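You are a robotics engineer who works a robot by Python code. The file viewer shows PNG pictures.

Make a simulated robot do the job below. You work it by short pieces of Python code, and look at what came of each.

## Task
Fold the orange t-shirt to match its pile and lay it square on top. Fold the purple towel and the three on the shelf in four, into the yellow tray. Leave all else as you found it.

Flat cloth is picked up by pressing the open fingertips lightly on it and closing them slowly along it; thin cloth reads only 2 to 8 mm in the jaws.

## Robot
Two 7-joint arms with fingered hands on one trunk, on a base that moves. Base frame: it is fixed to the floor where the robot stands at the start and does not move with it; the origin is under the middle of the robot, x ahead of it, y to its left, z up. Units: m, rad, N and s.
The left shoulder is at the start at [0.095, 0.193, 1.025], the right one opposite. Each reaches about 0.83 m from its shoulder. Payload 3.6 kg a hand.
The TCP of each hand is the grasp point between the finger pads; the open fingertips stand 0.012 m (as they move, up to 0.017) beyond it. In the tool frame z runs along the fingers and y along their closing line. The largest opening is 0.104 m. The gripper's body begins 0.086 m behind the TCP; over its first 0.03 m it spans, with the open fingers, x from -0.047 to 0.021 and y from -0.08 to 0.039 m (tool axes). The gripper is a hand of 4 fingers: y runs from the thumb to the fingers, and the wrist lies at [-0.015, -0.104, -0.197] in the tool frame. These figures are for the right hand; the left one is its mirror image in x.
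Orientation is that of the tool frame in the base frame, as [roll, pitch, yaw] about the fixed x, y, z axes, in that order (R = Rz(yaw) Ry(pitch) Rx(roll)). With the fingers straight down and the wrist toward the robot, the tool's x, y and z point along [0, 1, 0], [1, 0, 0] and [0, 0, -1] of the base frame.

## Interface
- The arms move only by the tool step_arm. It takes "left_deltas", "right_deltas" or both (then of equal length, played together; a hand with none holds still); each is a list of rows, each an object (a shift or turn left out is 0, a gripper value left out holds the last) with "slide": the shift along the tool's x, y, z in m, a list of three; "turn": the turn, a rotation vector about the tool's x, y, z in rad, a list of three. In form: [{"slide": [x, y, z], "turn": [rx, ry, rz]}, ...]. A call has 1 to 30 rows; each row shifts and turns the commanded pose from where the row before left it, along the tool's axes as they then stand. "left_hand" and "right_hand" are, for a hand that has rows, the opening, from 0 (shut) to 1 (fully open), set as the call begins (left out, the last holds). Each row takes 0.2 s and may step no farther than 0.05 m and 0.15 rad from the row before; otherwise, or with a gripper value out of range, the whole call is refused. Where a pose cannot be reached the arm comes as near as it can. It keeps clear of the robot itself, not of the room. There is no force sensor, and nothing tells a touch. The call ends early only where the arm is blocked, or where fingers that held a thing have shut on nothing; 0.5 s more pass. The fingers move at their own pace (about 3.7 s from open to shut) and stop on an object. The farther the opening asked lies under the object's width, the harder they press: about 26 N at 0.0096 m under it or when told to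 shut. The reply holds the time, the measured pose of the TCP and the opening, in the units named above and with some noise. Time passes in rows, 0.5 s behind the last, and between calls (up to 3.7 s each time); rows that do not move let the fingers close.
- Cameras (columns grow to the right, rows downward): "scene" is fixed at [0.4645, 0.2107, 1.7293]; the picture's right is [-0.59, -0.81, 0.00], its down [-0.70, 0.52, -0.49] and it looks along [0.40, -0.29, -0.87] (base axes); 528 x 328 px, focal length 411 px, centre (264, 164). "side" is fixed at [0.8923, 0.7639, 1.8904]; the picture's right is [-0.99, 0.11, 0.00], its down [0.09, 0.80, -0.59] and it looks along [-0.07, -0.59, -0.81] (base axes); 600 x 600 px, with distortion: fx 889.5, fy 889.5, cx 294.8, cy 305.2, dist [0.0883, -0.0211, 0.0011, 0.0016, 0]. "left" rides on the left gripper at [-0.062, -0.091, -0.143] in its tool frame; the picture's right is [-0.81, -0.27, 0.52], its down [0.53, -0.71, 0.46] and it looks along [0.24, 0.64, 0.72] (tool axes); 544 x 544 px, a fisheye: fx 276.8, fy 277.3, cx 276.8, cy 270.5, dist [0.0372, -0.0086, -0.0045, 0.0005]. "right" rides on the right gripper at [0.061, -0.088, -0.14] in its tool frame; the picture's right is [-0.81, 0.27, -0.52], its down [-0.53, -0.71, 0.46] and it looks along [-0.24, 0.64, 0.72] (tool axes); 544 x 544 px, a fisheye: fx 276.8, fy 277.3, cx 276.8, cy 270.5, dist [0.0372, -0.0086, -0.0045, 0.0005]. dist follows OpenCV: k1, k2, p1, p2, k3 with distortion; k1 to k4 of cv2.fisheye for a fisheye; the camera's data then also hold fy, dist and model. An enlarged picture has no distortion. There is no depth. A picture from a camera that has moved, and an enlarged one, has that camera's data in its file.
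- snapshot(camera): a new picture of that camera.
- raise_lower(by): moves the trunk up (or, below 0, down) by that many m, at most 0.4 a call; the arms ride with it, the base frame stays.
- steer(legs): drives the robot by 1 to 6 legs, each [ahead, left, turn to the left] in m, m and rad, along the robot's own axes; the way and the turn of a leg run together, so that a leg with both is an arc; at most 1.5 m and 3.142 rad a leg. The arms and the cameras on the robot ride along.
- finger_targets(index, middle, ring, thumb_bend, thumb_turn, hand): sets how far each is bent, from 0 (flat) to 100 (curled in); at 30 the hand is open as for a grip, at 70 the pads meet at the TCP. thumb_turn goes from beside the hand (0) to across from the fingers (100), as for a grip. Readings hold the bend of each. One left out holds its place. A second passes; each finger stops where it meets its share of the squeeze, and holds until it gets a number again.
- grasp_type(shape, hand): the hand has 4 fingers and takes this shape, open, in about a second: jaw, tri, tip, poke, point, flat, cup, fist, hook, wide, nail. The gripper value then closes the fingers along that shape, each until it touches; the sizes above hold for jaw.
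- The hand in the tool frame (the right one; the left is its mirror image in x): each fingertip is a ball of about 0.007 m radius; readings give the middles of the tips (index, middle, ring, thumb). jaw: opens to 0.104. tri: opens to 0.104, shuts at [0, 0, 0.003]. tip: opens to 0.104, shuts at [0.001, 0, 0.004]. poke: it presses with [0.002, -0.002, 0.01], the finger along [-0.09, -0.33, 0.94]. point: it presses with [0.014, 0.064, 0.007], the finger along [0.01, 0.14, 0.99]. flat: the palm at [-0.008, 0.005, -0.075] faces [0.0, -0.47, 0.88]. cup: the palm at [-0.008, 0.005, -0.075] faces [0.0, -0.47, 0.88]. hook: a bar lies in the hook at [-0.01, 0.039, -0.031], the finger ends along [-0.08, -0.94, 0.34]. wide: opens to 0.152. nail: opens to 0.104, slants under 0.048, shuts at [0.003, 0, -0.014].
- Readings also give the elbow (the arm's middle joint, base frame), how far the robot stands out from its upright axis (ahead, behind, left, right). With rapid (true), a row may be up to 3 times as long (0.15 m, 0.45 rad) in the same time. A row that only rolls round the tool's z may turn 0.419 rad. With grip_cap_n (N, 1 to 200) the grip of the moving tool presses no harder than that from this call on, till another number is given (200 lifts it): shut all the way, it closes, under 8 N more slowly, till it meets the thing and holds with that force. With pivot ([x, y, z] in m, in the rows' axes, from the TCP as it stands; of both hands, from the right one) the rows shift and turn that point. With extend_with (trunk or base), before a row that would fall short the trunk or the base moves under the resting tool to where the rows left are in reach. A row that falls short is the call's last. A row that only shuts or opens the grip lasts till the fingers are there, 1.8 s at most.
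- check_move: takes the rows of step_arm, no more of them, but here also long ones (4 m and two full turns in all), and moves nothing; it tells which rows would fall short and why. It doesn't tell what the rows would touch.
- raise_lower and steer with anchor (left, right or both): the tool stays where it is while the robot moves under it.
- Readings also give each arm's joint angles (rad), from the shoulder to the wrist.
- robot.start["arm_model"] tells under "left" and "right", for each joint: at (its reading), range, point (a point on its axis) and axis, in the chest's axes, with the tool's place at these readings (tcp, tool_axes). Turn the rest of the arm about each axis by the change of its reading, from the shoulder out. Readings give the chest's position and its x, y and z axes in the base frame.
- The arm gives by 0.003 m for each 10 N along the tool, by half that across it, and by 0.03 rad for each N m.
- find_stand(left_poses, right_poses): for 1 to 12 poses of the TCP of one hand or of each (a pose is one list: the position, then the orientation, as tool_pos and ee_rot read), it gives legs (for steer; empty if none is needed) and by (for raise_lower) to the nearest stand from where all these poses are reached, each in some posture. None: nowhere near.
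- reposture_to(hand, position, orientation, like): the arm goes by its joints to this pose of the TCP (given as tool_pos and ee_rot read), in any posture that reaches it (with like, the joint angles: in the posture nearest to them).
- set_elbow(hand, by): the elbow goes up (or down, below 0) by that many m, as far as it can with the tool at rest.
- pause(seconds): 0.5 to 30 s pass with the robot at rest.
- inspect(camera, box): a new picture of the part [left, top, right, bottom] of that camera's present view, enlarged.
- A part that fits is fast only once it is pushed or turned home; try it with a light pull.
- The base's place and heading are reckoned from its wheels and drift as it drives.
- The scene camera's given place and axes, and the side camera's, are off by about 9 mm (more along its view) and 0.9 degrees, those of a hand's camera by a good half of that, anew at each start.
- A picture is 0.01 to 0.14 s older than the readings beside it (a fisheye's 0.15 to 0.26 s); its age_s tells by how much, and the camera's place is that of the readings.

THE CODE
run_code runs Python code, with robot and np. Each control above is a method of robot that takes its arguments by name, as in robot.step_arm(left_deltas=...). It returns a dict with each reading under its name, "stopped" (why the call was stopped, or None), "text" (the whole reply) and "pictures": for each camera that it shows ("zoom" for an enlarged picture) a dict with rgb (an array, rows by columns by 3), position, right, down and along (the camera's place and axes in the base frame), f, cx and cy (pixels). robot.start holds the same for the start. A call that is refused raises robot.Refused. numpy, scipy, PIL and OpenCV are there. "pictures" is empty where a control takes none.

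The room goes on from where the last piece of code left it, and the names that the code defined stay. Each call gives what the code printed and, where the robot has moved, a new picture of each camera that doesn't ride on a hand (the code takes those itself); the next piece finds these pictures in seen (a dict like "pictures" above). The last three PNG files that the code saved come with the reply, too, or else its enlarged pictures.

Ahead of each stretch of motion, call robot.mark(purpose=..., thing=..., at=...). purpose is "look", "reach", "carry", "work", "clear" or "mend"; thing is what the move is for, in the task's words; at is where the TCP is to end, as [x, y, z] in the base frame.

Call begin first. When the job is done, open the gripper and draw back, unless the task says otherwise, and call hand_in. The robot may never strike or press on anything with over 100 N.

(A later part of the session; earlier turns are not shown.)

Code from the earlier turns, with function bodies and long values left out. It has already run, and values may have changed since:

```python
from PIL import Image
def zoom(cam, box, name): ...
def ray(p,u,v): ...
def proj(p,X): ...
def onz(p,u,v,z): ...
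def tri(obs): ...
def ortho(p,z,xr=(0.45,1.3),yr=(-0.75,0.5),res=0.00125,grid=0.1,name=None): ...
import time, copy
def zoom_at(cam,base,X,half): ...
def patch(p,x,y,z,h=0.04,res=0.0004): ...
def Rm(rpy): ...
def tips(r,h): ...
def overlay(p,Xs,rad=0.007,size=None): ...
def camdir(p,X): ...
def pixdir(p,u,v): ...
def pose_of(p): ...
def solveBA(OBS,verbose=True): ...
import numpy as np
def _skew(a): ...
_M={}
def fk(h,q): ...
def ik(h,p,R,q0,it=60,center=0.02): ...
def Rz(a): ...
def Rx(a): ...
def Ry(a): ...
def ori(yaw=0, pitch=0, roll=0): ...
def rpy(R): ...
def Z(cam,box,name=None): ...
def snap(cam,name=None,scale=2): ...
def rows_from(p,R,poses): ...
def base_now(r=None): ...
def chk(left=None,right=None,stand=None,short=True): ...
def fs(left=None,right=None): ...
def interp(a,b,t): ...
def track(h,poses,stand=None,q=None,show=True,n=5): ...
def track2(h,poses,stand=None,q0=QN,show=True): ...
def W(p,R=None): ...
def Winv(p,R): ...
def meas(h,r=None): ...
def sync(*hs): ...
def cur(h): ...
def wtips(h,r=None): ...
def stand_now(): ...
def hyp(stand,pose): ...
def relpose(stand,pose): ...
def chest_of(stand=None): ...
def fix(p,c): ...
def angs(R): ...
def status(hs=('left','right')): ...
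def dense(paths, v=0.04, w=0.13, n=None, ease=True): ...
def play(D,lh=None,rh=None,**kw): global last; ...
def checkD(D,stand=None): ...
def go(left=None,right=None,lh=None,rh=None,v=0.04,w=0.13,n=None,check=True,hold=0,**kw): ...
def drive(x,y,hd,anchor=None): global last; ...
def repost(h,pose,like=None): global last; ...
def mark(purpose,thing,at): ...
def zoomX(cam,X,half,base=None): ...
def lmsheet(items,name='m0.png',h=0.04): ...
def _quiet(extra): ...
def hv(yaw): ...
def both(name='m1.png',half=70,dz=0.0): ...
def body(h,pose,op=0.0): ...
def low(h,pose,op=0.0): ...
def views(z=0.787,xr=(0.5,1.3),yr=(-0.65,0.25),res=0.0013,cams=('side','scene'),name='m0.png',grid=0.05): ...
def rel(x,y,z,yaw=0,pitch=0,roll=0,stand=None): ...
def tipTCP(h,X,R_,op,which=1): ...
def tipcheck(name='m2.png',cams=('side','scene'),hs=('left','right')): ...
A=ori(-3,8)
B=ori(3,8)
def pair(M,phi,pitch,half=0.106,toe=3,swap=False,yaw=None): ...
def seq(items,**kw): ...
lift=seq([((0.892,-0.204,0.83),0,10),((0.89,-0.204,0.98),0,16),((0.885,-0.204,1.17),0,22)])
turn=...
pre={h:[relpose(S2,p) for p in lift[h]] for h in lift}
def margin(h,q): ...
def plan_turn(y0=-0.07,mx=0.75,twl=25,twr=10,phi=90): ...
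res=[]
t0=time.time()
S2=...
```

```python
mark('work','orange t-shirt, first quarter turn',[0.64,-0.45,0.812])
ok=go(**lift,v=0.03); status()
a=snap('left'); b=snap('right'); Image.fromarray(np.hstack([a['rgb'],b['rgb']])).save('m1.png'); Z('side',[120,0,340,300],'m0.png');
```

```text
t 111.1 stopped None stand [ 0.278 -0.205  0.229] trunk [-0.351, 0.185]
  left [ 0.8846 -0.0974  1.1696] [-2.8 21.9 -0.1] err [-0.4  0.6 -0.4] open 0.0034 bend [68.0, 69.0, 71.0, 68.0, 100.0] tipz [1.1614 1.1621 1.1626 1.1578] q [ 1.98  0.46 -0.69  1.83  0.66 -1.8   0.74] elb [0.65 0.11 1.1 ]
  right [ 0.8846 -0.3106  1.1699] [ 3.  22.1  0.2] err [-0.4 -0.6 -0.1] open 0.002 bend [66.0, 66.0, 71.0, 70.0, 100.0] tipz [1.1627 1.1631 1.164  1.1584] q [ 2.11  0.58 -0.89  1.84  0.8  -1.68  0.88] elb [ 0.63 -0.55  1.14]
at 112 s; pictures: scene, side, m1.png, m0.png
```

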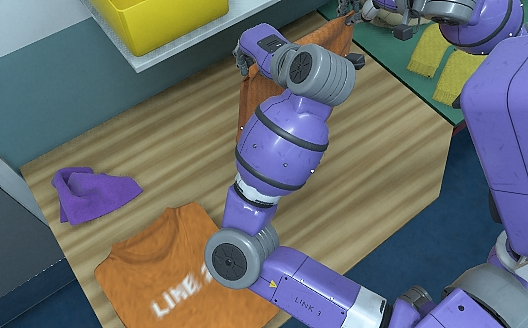

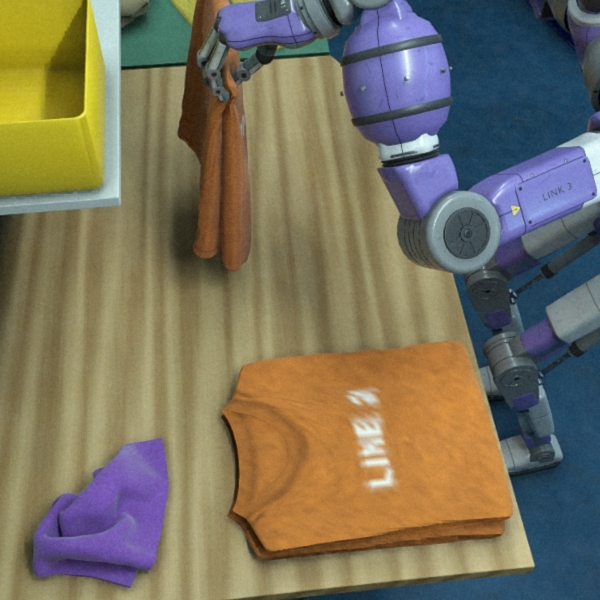

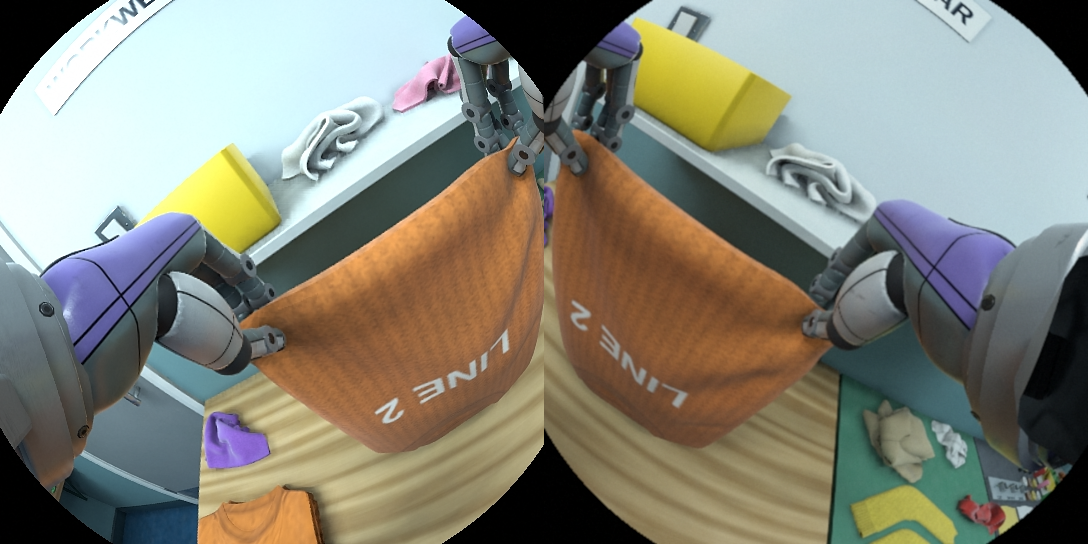

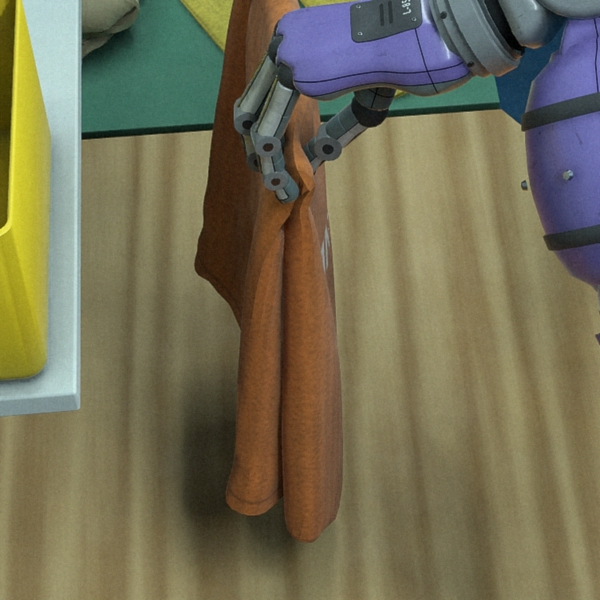

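```python
drive(0.35,-0.60,50); status()
T=plan_turn(); print(chk(T['left'],T['right']))
```

```text
t 116.7 stopped None stand [ 0.347 -0.591 48.988] trunk [-0.352, 0.185]
  left [ 0.662  -0.0647  1.1692] [46.  21.9 -0.1] err [0. 0. 0.] open 0.0029 bend [68.0, 68.0, 71.0, 68.0, 100.0] tipz [1.1621 1.1617 1.1622 1.1574] q [ 1.98  0.46 -0.69  1.84  0.66 -1.8   0.74] elb [ 0.35 -0.11  1.1 ]
  right [ 0.8224 -0.205   1.1699] [51.8 22.1  0.2] err [0. 0. 0.] open 0.0016 bend [65.0, 68.0, 71.0, 70.0, 100.0] tipz [1.1627 1.1638 1.1637 1.1591] q [ 2.11  0.58 -0.89  1.84  0.8  -1.68  0.88] elb [ 0.84 -0.55  1.14]
every row is in reach
at 117 s; pictures: scene, side
```

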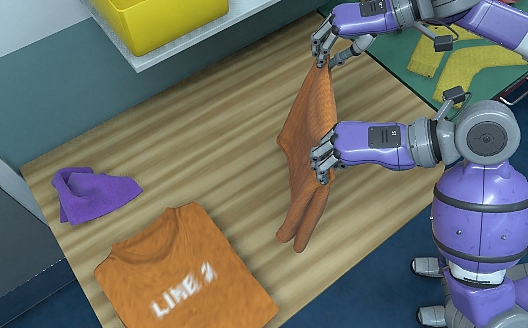

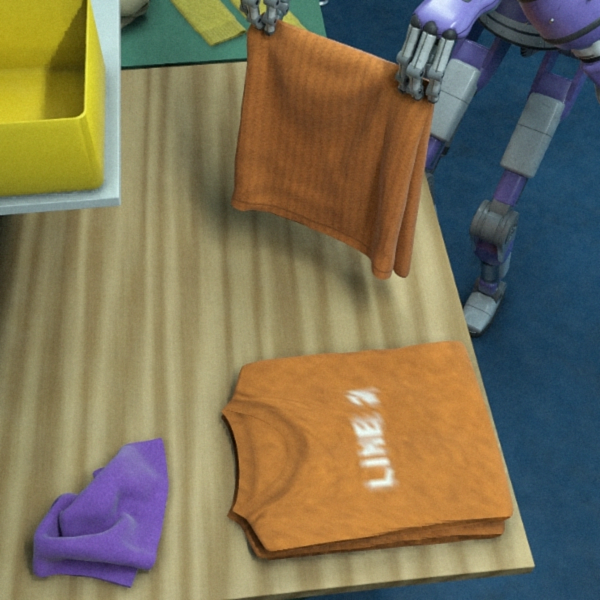

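```python
ok=go(**T,v=0.028); status()
views(z=0.795,xr=(0.52,1.0),yr=(-0.55,0.05),res=0.0009)
a=snap('left'); b=snap('right'); Image.fromarray(np.hstack([a['rgb'],b['rgb']])).save('m1.png')
```

```text
t 123.2 stopped None stand [ 0.347 -0.591 48.988] trunk [-0.352, 0.185]
  left [ 0.6448 -0.4499  0.8119] [65.2 10.1  0.1] err [ 0.8  0.1 -0.1] open 0.0029 bend [69.0, 69.0, 70.0, 68.0, 100.0] tipz [0.8025 0.8024 0.8041 0.801 ] q [ 2.02 -0.4  -1.98  1.96  0.98 -2.02  2.67] elb [ 0.54 -0.3   1.08]
  right [ 0.8566 -0.4502  0.8122] [80.2 10.2 -0.1] err [ 0.6 -0.2  0.2] open 0.0016 bend [65.0, 69.0, 71.0, 70.0, 100.0] tipz [0.8027 0.8036 0.8056 0.801 ] q [ 0.93  1.59 -0.86  2.14  1.14 -0.34  0.2 ] elb [ 0.79 -0.84  1.11]
at 124 s; pictures: scene, side, m0.png, m1.png
```

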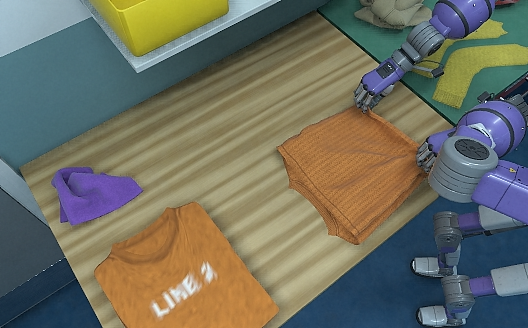

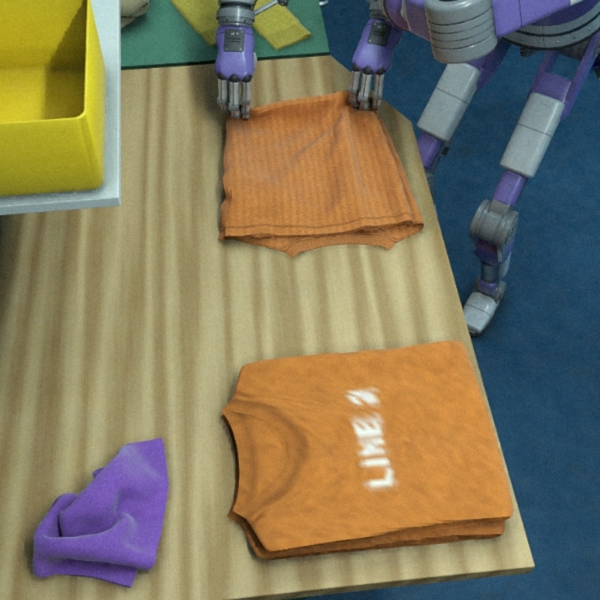

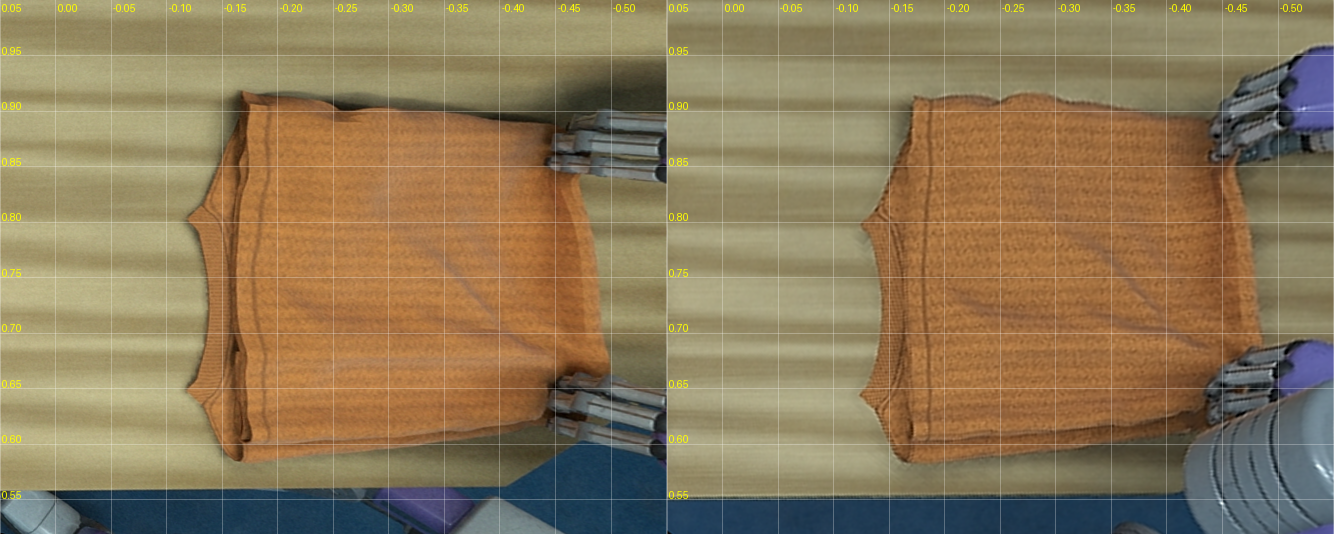

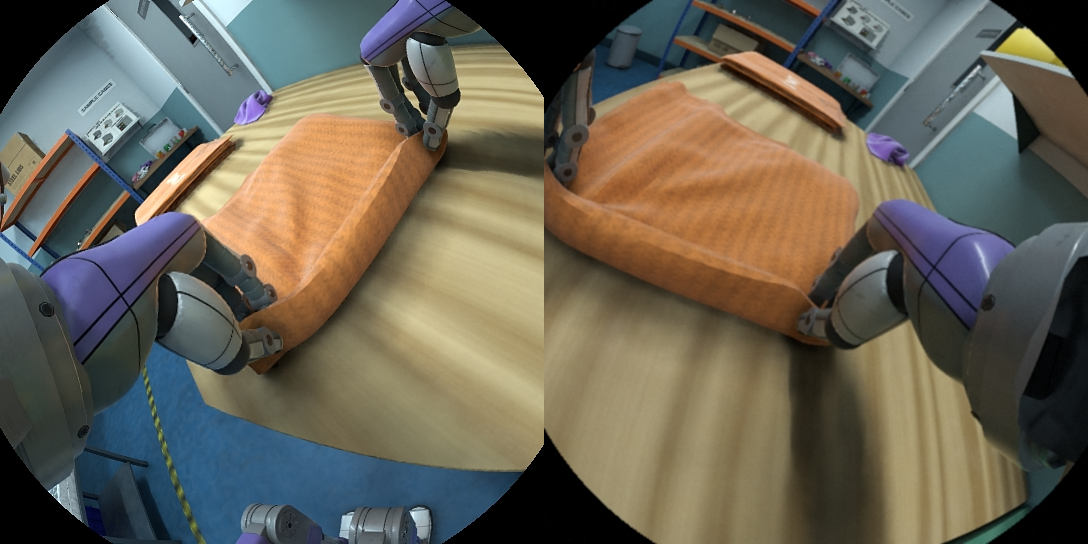

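```python
mark('clear','orange t-shirt',[0.65,-0.43,0.87])
pl,Rl=cur('left'); pr,Rr=cur('right')
go(left=[(pl+[0,0.004,-0.004],Rl)],right=[(pr+[0,0,-0.004],Rr)],lh=0.3,rh=0.3,n=5,check=False)
ok=go(left=[(pl+[0,0.006,0.03],ori(62,8)),((0.645,-0.38,0.875),ori(45,5)),((0.655,-0.22,0.87),ori(25,5))],right=[(pr+[0,0,0.03],Rr),((0.87,-0.39,0.875),ori(75,5)),((0.885,-0.25,0.87),ori(70,5))],v=0.04); status()
views(z=0.795,xr=(0.52,1.0),yr=(-0.55,0.05),res=0.0009)
a=snap('left'); b=snap('right'); Image.fromarray(np.hstack([a['rgb'],b['rgb']])).save('m1.png'); Z('side',[205,150,440,280],'m2.png');
```

```text
t 128.6 stopped None stand [ 0.347 -0.591 48.988] trunk [-0.352, 0.185]
  left [ 0.6554 -0.2197  0.8704] [25.   5.  -0.3] err [0.4 0.3 0.4] open 0.032 bend [58.0, 58.0, 58.0, 58.0, 100.0] tipz [0.862  0.8615 0.8649 0.8591] q [ 2.2   0.62 -1.87  2.18  0.72 -1.1   1.42] elb [ 0.31 -0.1   1.13]
  right [ 0.8848 -0.2499  0.87  ] [69.9  5.1  0.2] err [-0.2  0.1  0. ] open 0.0313 bend [58.0, 58.0, 58.0, 58.0, 100.0] tipz [0.8608 0.8611 0.8654 0.8584] q [ 1.44  0.8  -0.81  1.74  0.91 -1.16  0.35] elb [ 0.83 -0.65  0.99]
at 129 s; pictures: scene, side, m0.png, m1.png, m2.png
```

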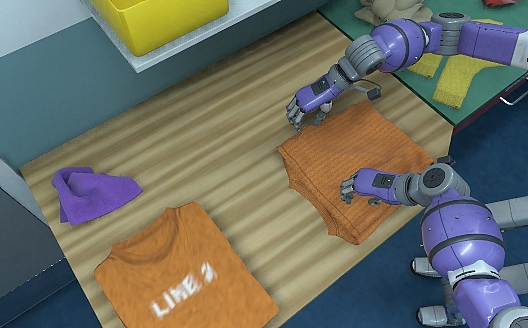

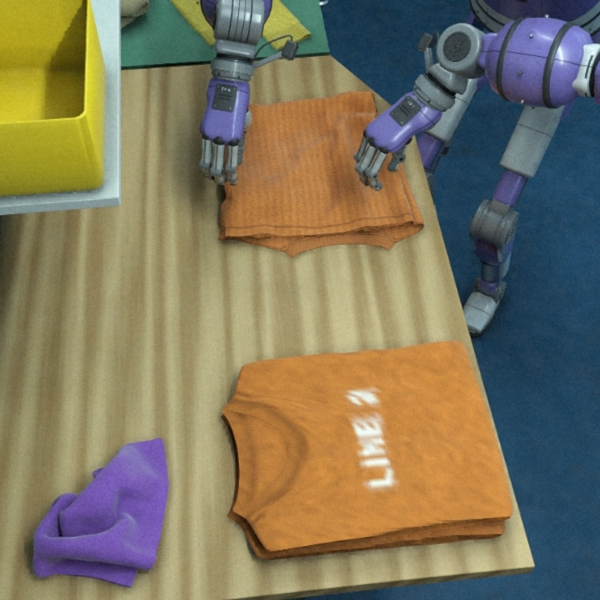

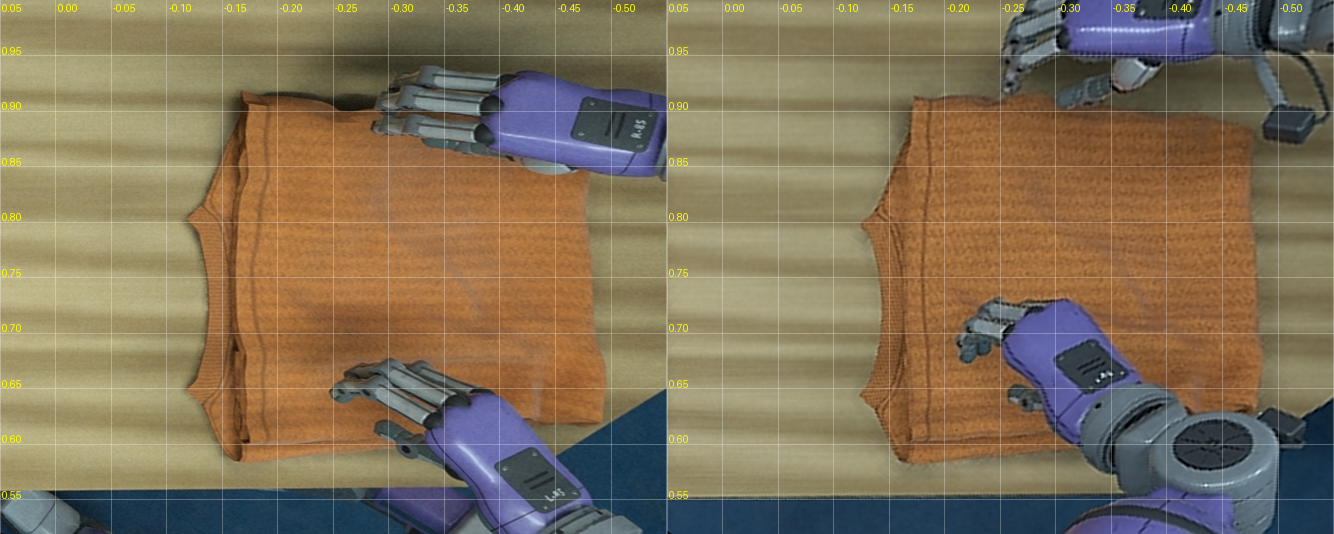

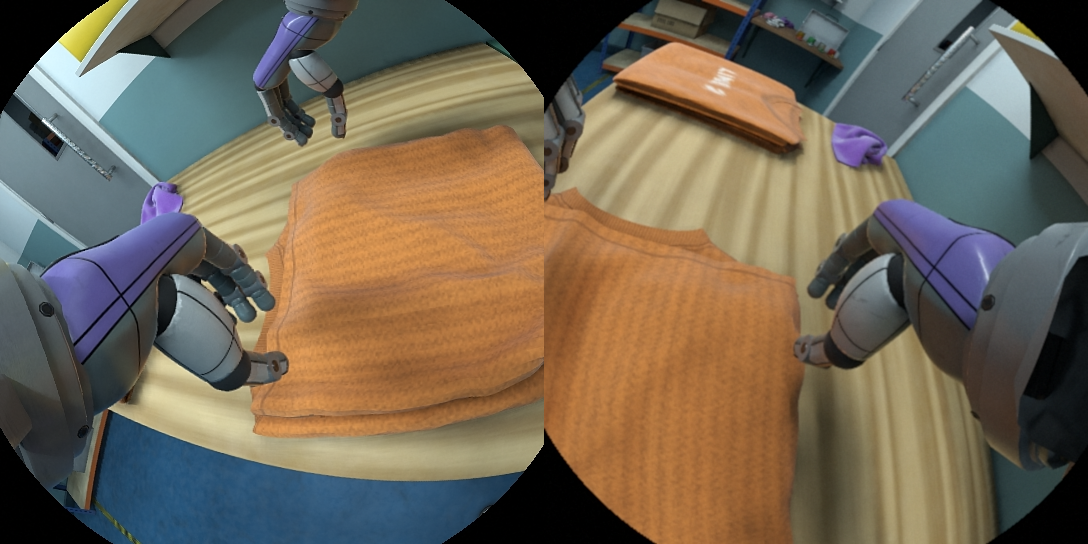

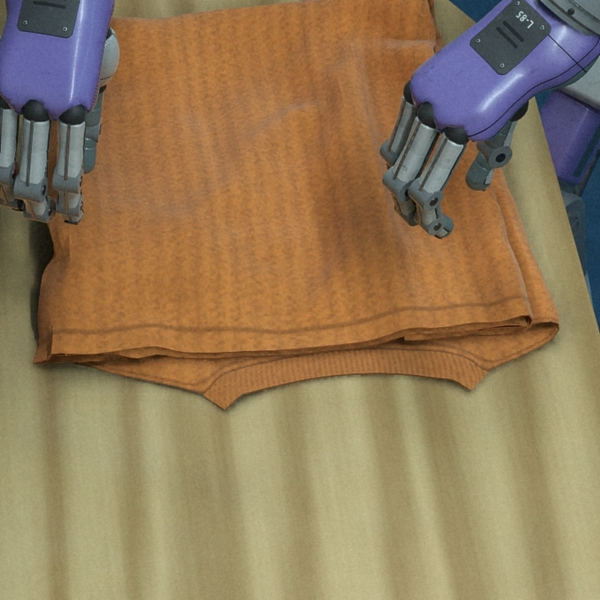

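```python
a=Z('side',[212,205,312,265]); b=Z('side',[335,200,435,260]); Image.fromarray(np.hstack([a['rgb'],b['rgb']])[100:500]).save('m0.png')
a=Z('scene',[265,130,325,200]); b=Z('scene',[310,195,380,255]); Image.fromarray(np.hstack([a['rgb'],b['rgb']])).save('m1.png')
tipcheck('m2.png',cams=('side',))
```

```text
at 129 s; pictures: m0.png, m1.png, m2.png
```

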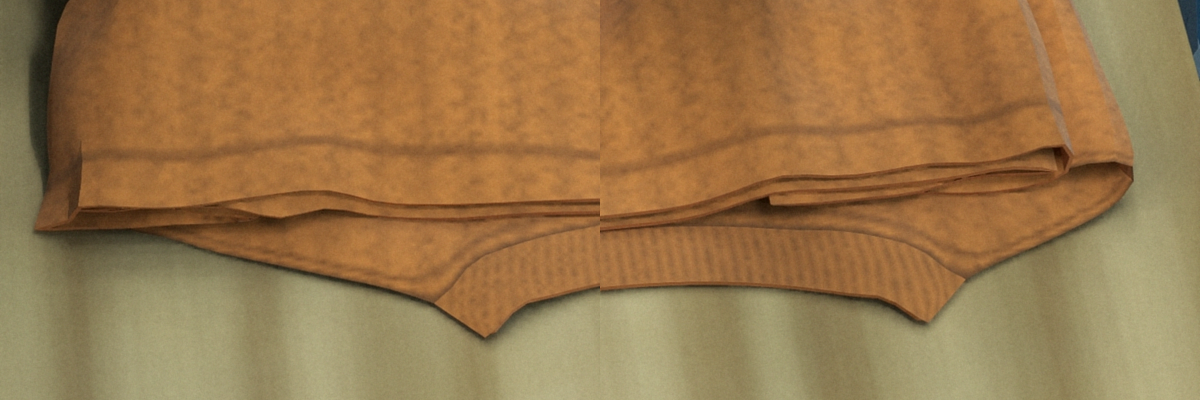

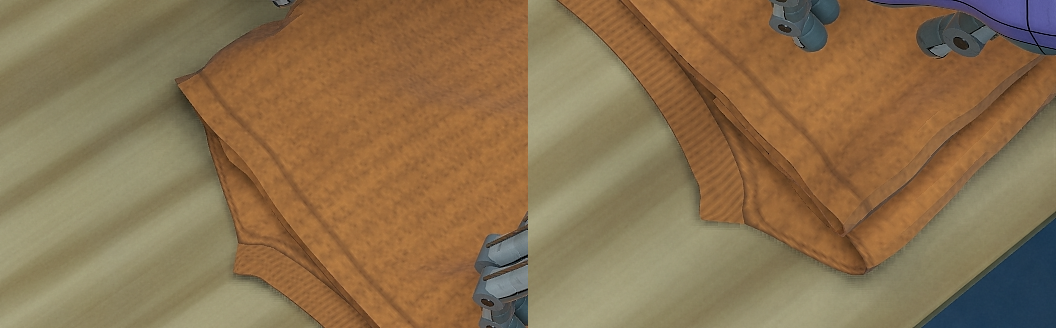

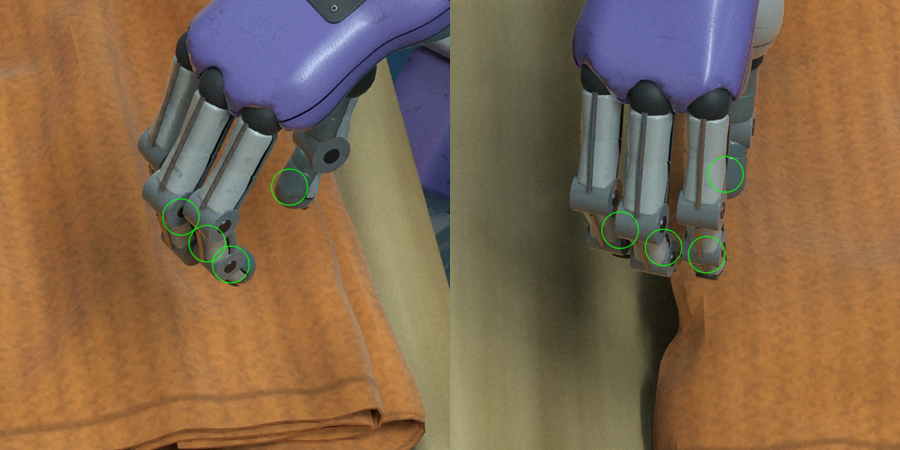

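```python
sa=Z('side',[212,205,312,265]); sb=Z('side',[335,200,435,260]); ca=Z('scene',[265,130,325,200]); cb=Z('scene',[310,195,380,255])
for k,o in {'hem near':[(sb,470,262),(cb,317,235)],'shoulder near':[(sb,532,275),(cb,336,272)],'collar near':[(sb,326,423),(cb,173,219)],'collar far':[(sa,486,438),(ca,234,274)],'hem far':[(sa,35,331),(ca,176,79)]}.items():
    X,e=tri(o); print(k,X.round(4),np.round(e,4))
a=zoomX('left',[0.61,-0.2,0.8],80); b=zoomX('right',[0.89,-0.2,0.8],80); Image.fromarray(np.hstack([a['rgb'],b['rgb']])).save('m0.png')
```

```text
hem near [ 0.6009 -0.1679  0.7949] [0.0002 0.0002]
shoulder near [ 0.5842 -0.1644  0.7918] [0.0002 0.0002]
collar near [ 0.6459 -0.1275  0.7812] [0.0001 0.0001]
collar far [ 0.8012 -0.1285  0.7803] [0.0003 0.0003]
hem far [ 0.9192 -0.1789  0.7801] [0.0004 0.0004]
at 129 s; pictures: m0.png
```

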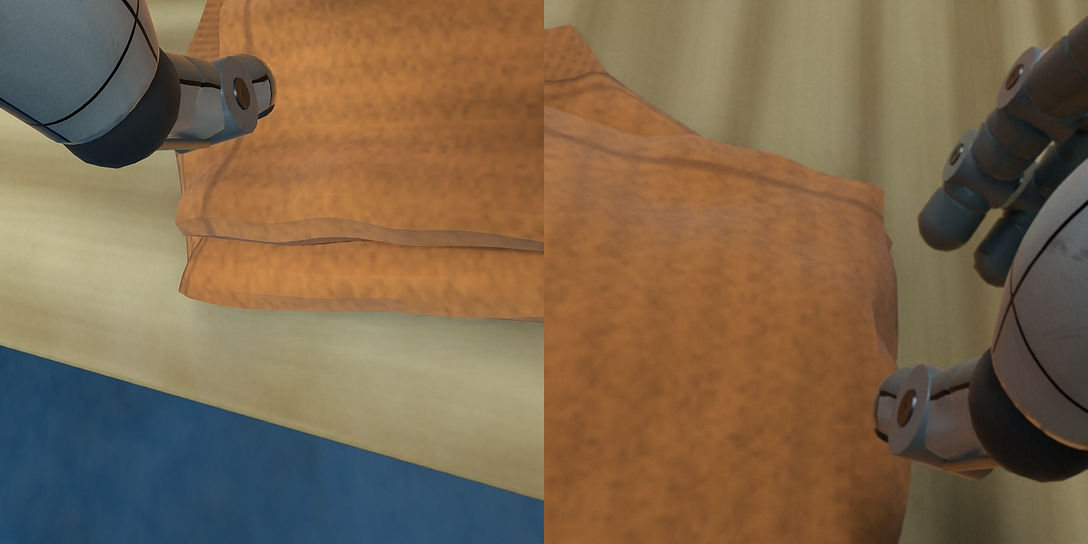

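```python
for S2 in [(0.27,-0.2,20),(0.28,-0.22,28),(0.25,-0.2,10)]:
    Lp=[relpose(S2,cur('left')),((0.635,-0.195,0.83),ori(-15)),((0.635,-0.195,0.80),ori(-15)),((0.705,-0.01,0.80),ori(-15)),((0.69,0.0,0.805),ori(-10,0,-10)),((0.69,-0.12,0.93),ori(-10,5,0)),((0.69,-0.2,0.96),ori(-15,5,10))]
    Rp=[relpose(S2,cur('right')),((0.88,-0.20,0.83),ori(20)),((0.88,-0.20,0.80),ori(20)),((0.95,-0.015,0.80),ori(20)),((0.975,0.0,0.795),ori(5,0,-15)),((0.975,-0.12,0.93),ori(10,10,0)),((0.975,-0.2,0.96),ori(15,15,10))]
    print(S2,chk(Lp,Rp,S2))
S2=(0.27,-0.2,20); track('left',Lp,S2); track('right',Rp,S2);
```

```text
(0.27, -0.2, 20) right hand would fall short: row 5 (row 5: the arm is stretched; short by 0.003 m and 0.035 rad; another posture of the arm reaches the last pose)
(0.28, -0.22, 28) every row is in reach
(0.25, -0.2, 10) right hand would fall short: row 5, 6 (row 5: the arm is stretched; short by 0.027 m and 0.332 rad; another posture of the arm reaches the last pose)
left [ 0.72 -0.11  0.87] err 0.000 [ 1.82  0.45 -1.48  2.12  0.67 -1.31  1.1 ] elbow [0.5  0.21 1.03] wrist [ 0.61 -0.06  1.06]
left [ 0.64 -0.2   0.83] err 0.000 [ 1.65  0.19 -1.56  2.21  0.52 -1.62  1.28] elbow [0.53 0.13 0.98] wrist [ 0.54 -0.15  1.03]
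left [ 0.64 -0.2   0.8 ] err 0.000 [ 1.55  0.2  -1.57  2.18  0.42 -1.58  1.23] elbow [0.51 0.13 0.95] wrist [ 0.54 -0.15  1.  ]
left [ 0.7  -0.01  0.8 ] err 0.000 [ 1.55  0.7  -1.33  2.08  0.69 -1.16  0.77] elbow [0.42 0.25 0.99] wrist [0.61 0.03 1.  ]
left [0.69 0.   0.8 ] err 0.000 [ 1.42  0.79 -1.18  2.11  0.79 -1.1   0.78] elbow [0.39 0.26 0.97] wrist [0.6  0.07 1.  ]
left [ 0.69 -0.12  0.93] err 0.000 [ 1.79  0.36 -1.27  2.25  0.73 -1.64  1.15] elbow [0.52 0.19 1.03] wrist [ 0.57 -0.08  1.12]
left [ 0.69 -0.2   0.96] err 0.000 [ 2.11  0.04 -1.46  2.09  0.85 -1.69  1.3 ] elbow [0.58 0.1  1.12] wrist [ 0.57 -0.19  1.15]
right [ 0.88 -0.27  0.87] err 0.000 [ 1.29  1.16 -0.76  1.96  0.95 -1.05  0.54] elbow [ 0.61 -0.58  1.03] wrist [ 0.79 -0.35  1.06]
right [ 0.88 -0.2   0.83] err 0.000 [ 1.4   0.87 -0.92  1.87  0.69 -1.31  0.84] elbow [ 0.65 -0.5   0.99] wrist [ 0.79 -0.25  1.03]
right [ 0.88 -0.2   0.8 ] err 0.000 [ 1.37  0.87 -0.97  1.84  0.64 -1.23  0.87] elbow [ 0.65 -0.5   0.98] wrist [ 0.79 -0.25  1.  ]
right [ 0.95 -0.02  0.8 ] err 0.000 [ 1.65  0.23 -1.07  1.06  0.56 -1.16  0.76] elbow [ 0.69 -0.3   0.99] wrist [ 0.86 -0.06  1.  ]
right [0.98 0.   0.8 ] err 0.011 [ 1.87 -0.31 -1.09  0.07  0.34 -1.04  0.79] elbow [ 0.63 -0.14  1.06] wrist [0.86 0.02 0.99]
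right [ 0.98 -0.12  0.93] err 0.147 [ 2.11 -0.07 -0.07  0.06 -0.16 -1.03  0.31] elbow [ 0.69 -0.22  1.14] wrist [ 0.96 -0.1   1.13]
right [ 0.98 -0.2   0.96] err 0.191 [ 2.15  0.22  0.08  0.06  0.28 -1.05 -0.24] elbow [ 0.72 -0.31  1.16] wrist [ 1.   -0.28  1.15]
at 129 s; pictures: scene, side
```

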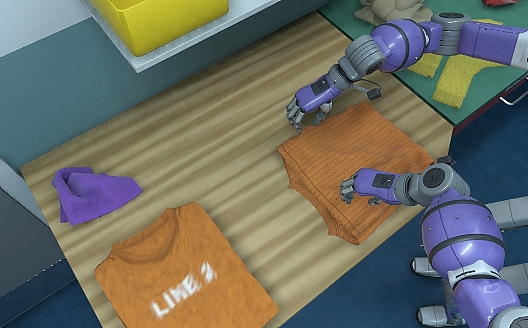

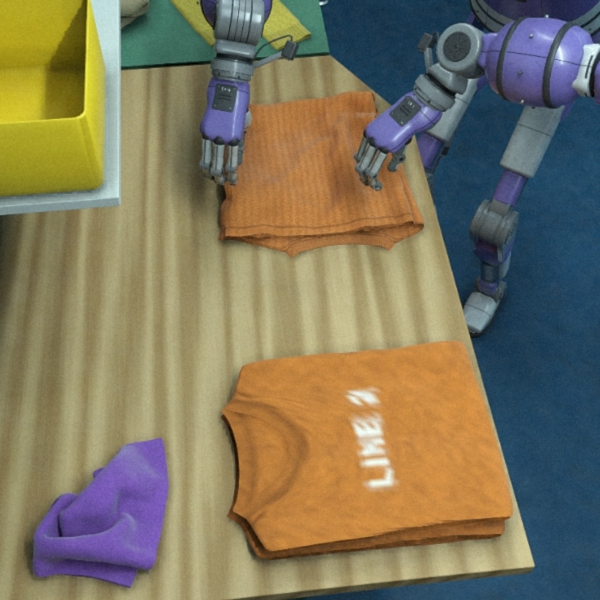

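```python
mark('mend','orange t-shirt, slide it to make room',[0.705,-0.012,0.80])
drive(0.33,-0.19,25); status()
A=ori(-30,0); B=ori(20,0)
ok=go(left=[((0.68,-0.15,0.86),ori(-15,3)),((0.64,-0.20,0.825),A),((0.638,-0.20,0.8005),A)],right=[((0.92,-0.12,0.86),ori(35,3)),((0.868,-0.21,0.825),B),((0.866,-0.21,0.7995),B)],v=[0.04,0.04,0.012]); status()
tipcheck('m2.png',cams=('side','scene')); both('m1.png',100);
```

```text
t 132.1 stopped None stand [ 0.325 -0.196 25.497] trunk [-0.352, 0.184]
  left [0.7598 0.02   0.8703] [ 1.3  5.  -0.3] err [0. 0. 0.] open 0.032 bend [58.0, 58.0, 58.0, 58.0, 100.0] tipz [0.8619 0.8614 0.8648 0.859 ] q [ 2.2   0.62 -1.87  2.18  0.72 -1.1   1.42] elb [0.49 0.27 1.13]
  right [ 0.9581 -0.1     0.8696] [46.2  5.2  0.2] err [0. 0. 0.] open 0.0313 bend [58.0, 58.0, 58.0, 58.0, 100.0] tipz [0.8605 0.8608 0.8651 0.858 ] q [ 1.44  0.8  -0.81  1.74  0.9  -1.15  0.35] elb [ 0.74 -0.44  0.99]
t 135.0 stopped None stand [ 0.325 -0.195 25.497] trunk [-0.352, 0.184]
  left [ 0.6384 -0.2     0.8014] [-29.9  -0.1  -0.2] err [0.4 0.  0.9] open 0.032 bend [58.0, 58.0, 58.0, 58.0, 100.0] tipz [0.7909 0.7905 0.7939 0.7922] q [ 2.02  0.07 -1.97  2.27  0.56 -1.22  1.5 ] elb [0.6  0.14 1.08]
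  right [ 0.8659 -0.2096  0.8003] [20.2 -0.1 -0. ] err [-0.1  0.4  0.8] open 0.0313 bend [58.0, 58.0, 58.0, 58.0, 100.0] tipz [0.7891 0.7896 0.7938 0.7908] q [ 1.06  1.09 -0.78  2.19  0.56 -1.3   1.04] elb [ 0.68 -0.53  0.99]
at 136 s; pictures: scene, side, m2.png, m1.png
```

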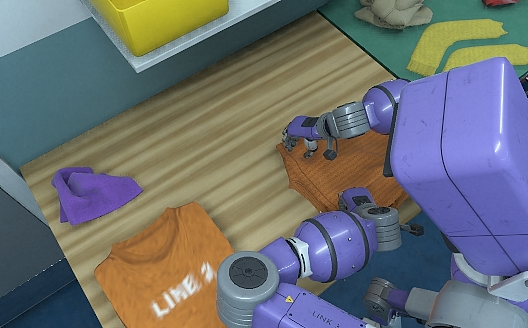

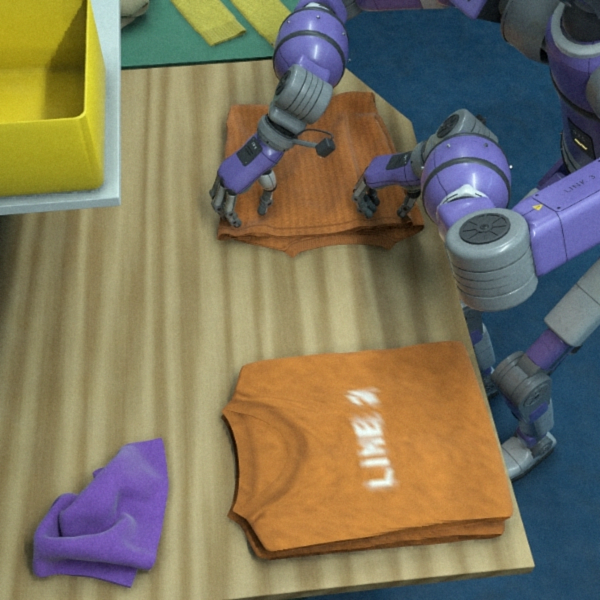

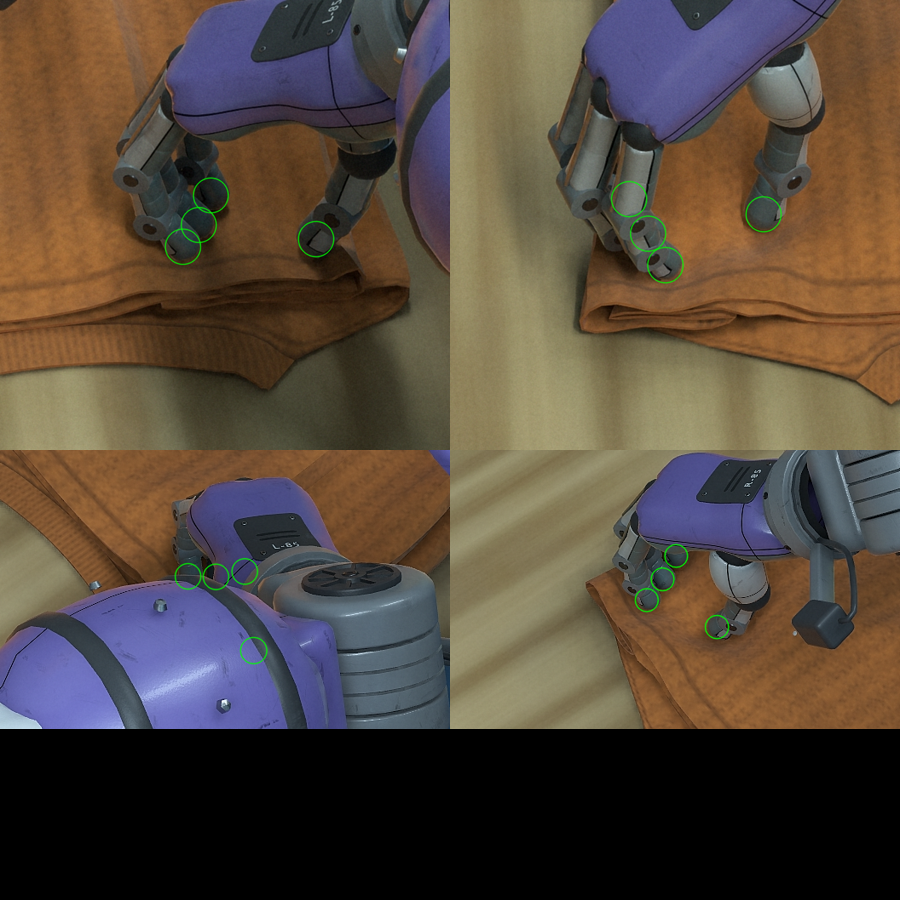

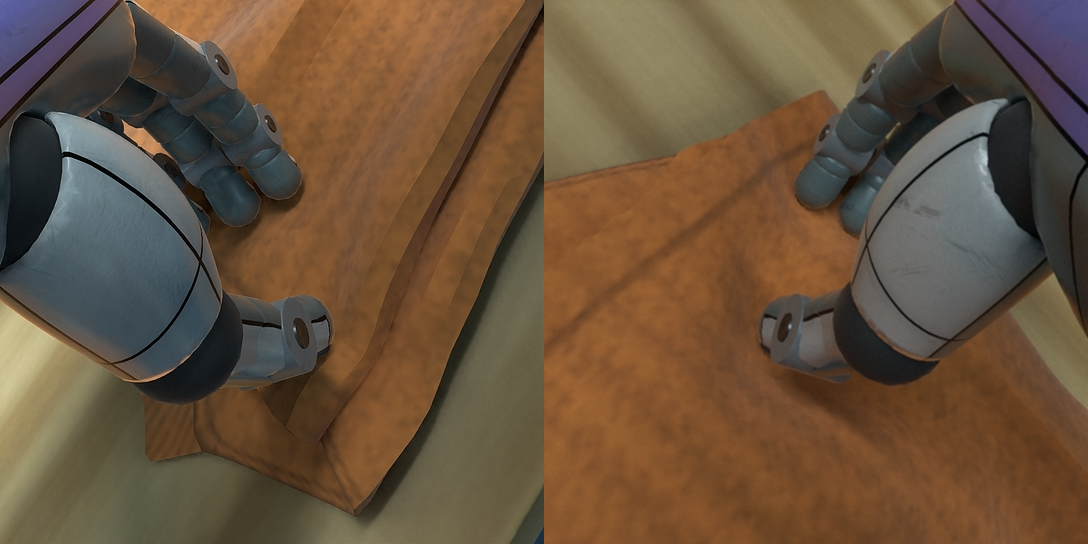

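```python
d=np.array([0.072,0.183,0])
pl,_=cur('left'); pr,_=cur('right')
ok=go(left=[(pl+[0.004,0.003,-0.001],A),(pl+[0.045,0.075,-0.001],A),(pl+d-[0,0,0.001],A)],right=[(pr+[0.004,0.003,-0.001],B),(pr+[0.045,0.075,-0.001],B),(pr+d-[0,0,0.001],B)],v=0.018); status()
A=ori(-20,0); B=ori(10,0,-12)
ok=go(left=[(pl+d+[0,0,0.018],ori(-28)),((0.69,-0.005,0.826),A)],right=[(pr+d+[0,0,0.018],ori(18,0,-3)),((0.975,-0.005,0.826),B)],lh=0.32,rh=0.32,v=0.02); status()
views(z=0.79,xr=(0.58,1.06),yr=(-0.40,0.15),res=0.0009)
a=zoomX('left',[0.68,-0.0,0.795],70); b=zoomX('right',[0.97,0.0,0.79],70); Image.fromarray(np.hstack([a['rgb'],b['rgb']])).save('m1.png')
Image.fromarray(np.hstack([ortho(a,0.795,(0.63,0.75),(-0.06,0.06),0.00022,0.02),ortho(b,0.787,(0.92,1.04),(-0.06,0.06),0.00022,0.02)])).save('m2.png')
```

```text
t 138.7 stopped None stand [ 0.325 -0.195 25.497] trunk [-0.352, 0.184]
  left [ 0.7102 -0.0169  0.8001] [-29.9  -0.1  -0.2] err [0.2 0.1 0.6] open 0.0292 bend [61.0, 59.0, 63.0, 60.0, 100.0] tipz [0.7901 0.79   0.793  0.7917] q [ 2.26  0.58 -2.17  2.15  0.73 -0.63  1.07] elb [0.5  0.27 1.14]
  right [ 0.9379 -0.0269  0.7995] [20.2 -0.1 -0.1] err [-0.1  0.1  1. ] open 0.0308 bend [58.0, 58.0, 58.0, 58.0, 100.0] tipz [0.7883 0.7883 0.793  0.7887] q [ 1.43  0.46 -0.94  1.58  0.44 -1.4   0.91] elb [ 0.74 -0.34  0.95]
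t 140.3 stopped None stand [ 0.325 -0.195 25.497] trunk [-0.352, 0.184]
  left [ 0.6903 -0.0042  0.8264] [-19.9  -0.    0.1] err [0.3 0.8 0.4] open 0.0326 bend [57.0, 57.0, 57.0, 57.0, 100.0] tipz [0.8154 0.8157 0.8197 0.8168] q [ 2.26  0.66 -2.1   2.3   0.69 -0.83  1.24] elb [0.48 0.28 1.14]
  right [ 0.9749 -0.0043  0.826 ] [ 10.   -0.1 -11.9] err [-0.1  0.7  0. ] open 0.0328 bend [57.0, 57.0, 57.0, 57.0, 100.0] tipz [0.8136 0.817  0.8242 0.8154] q [ 1.62  0.23 -1.01  1.23  0.31 -1.58  0.93] elb [ 0.75 -0.26  0.98]
at 140 s; pictures: scene, side, m0.png, m1.png, m2.png
```

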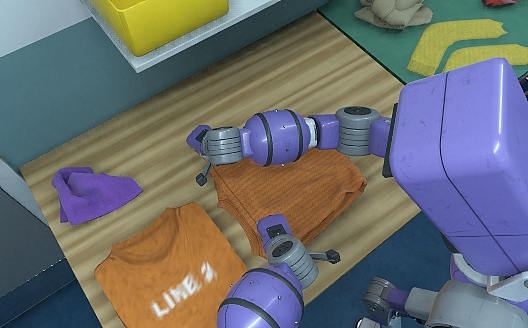

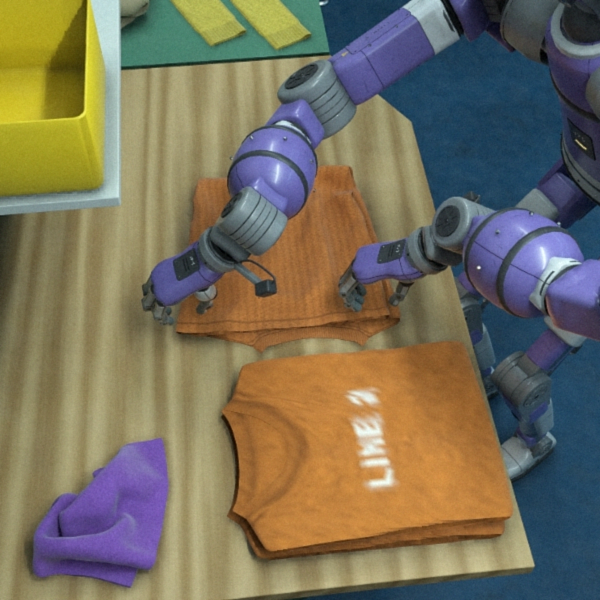

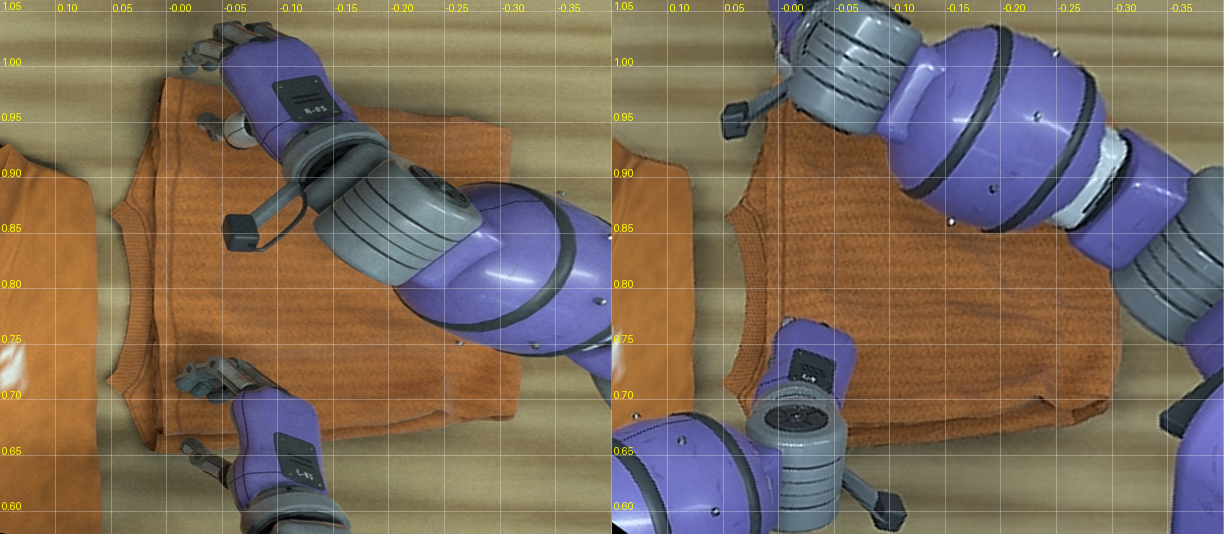

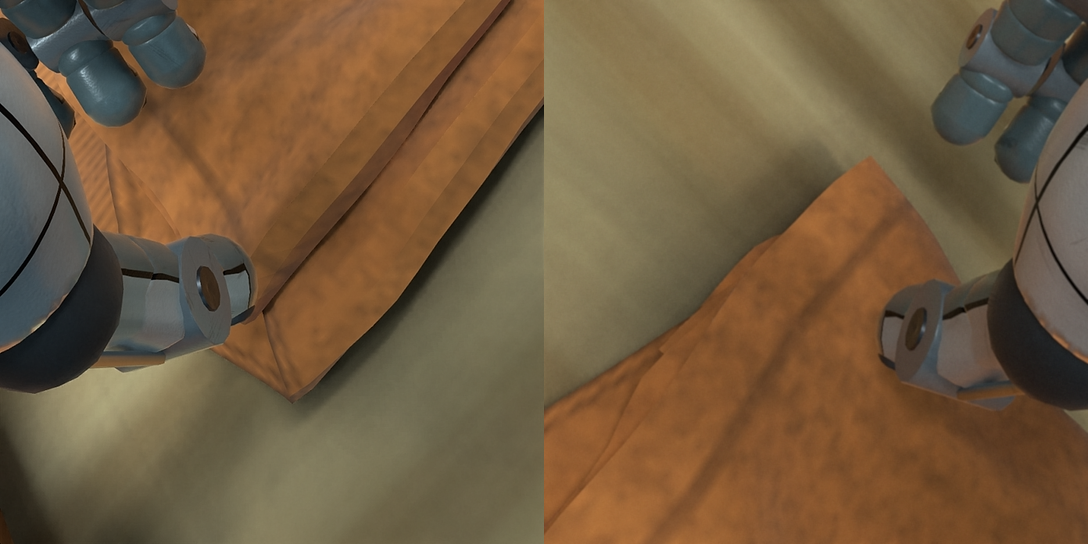

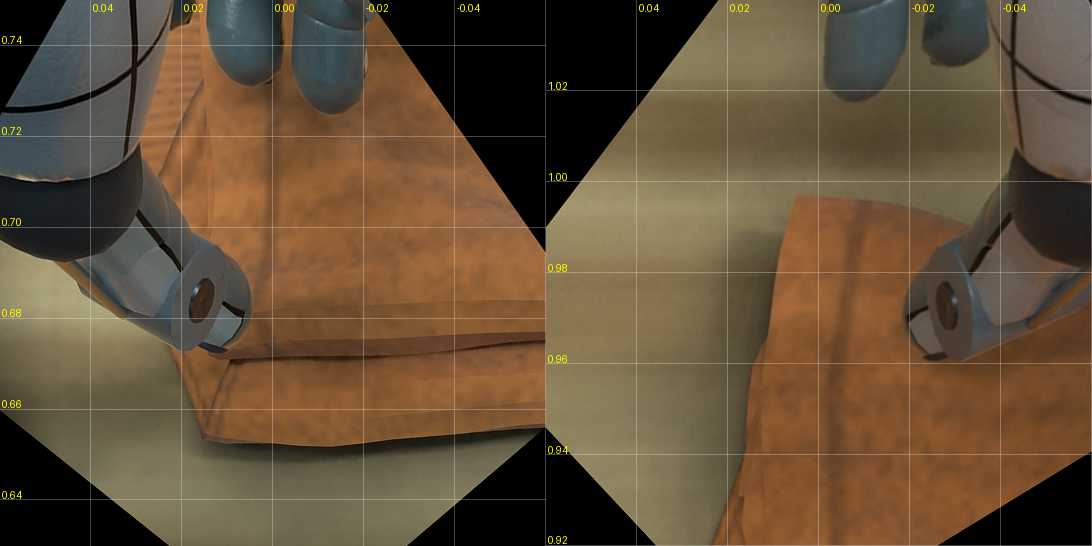

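```python
sa=Z('side',[160,295,230,350]); sb=Z('side',[350,285,420,340]); Image.fromarray(np.hstack([sa['rgb'],sb['rgb']])).save('m0.png')
ra,la=b,a
```

```text
at 140 s; pictures: m0.png
```

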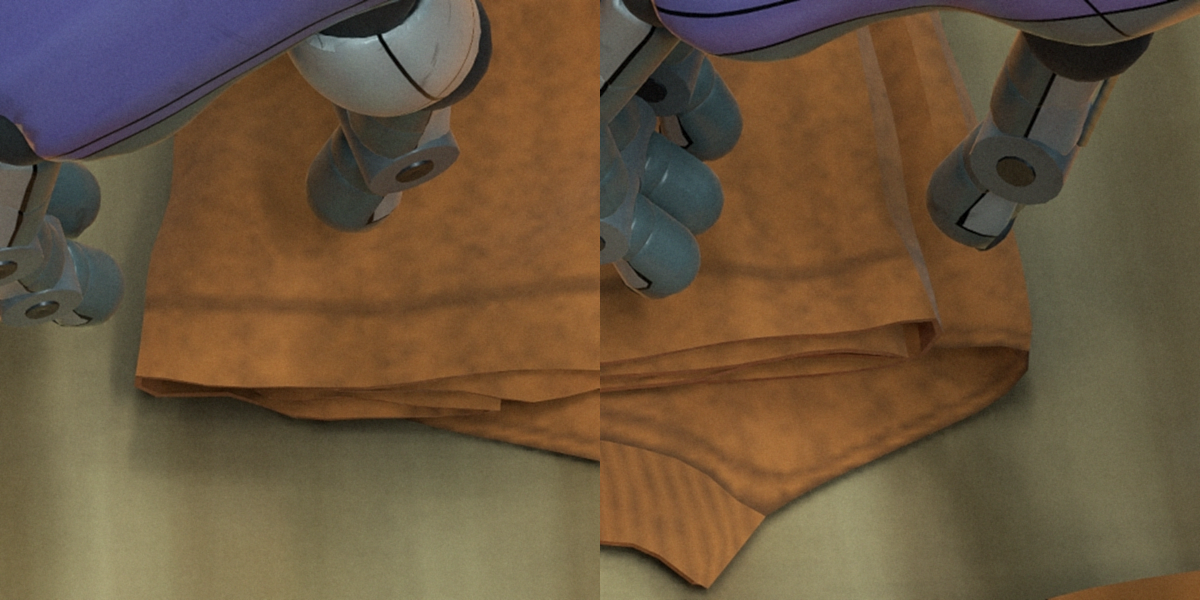

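```python
for k,o in {'hem far':[(sa,137,378),(ra,328,158)],'hem near low':[(sb,330,345),(la,262,318)],'shoulder near':[(sb,428,362),(la,295,401)]}.items():
    X,e=tri(o); print(k,X.round(4),np.round(e,4))
print(onz(sa,415,420,0.783),onz(sa,300,420,0.79))
```

```text
hem far [0.9893 0.0076 0.7978] [0.0007 0.0007]
hem near low [0.6713 0.0109 0.7926] [0.0002 0.0002]
shoulder near [0.6547 0.0159 0.792 ] [0.0001 0.0001]
[0.94294209 0.01039334 0.783     ] [0.96242128 0.01311045 0.79      ]
at 140 s; pictures: none, as the robot has not moved
```

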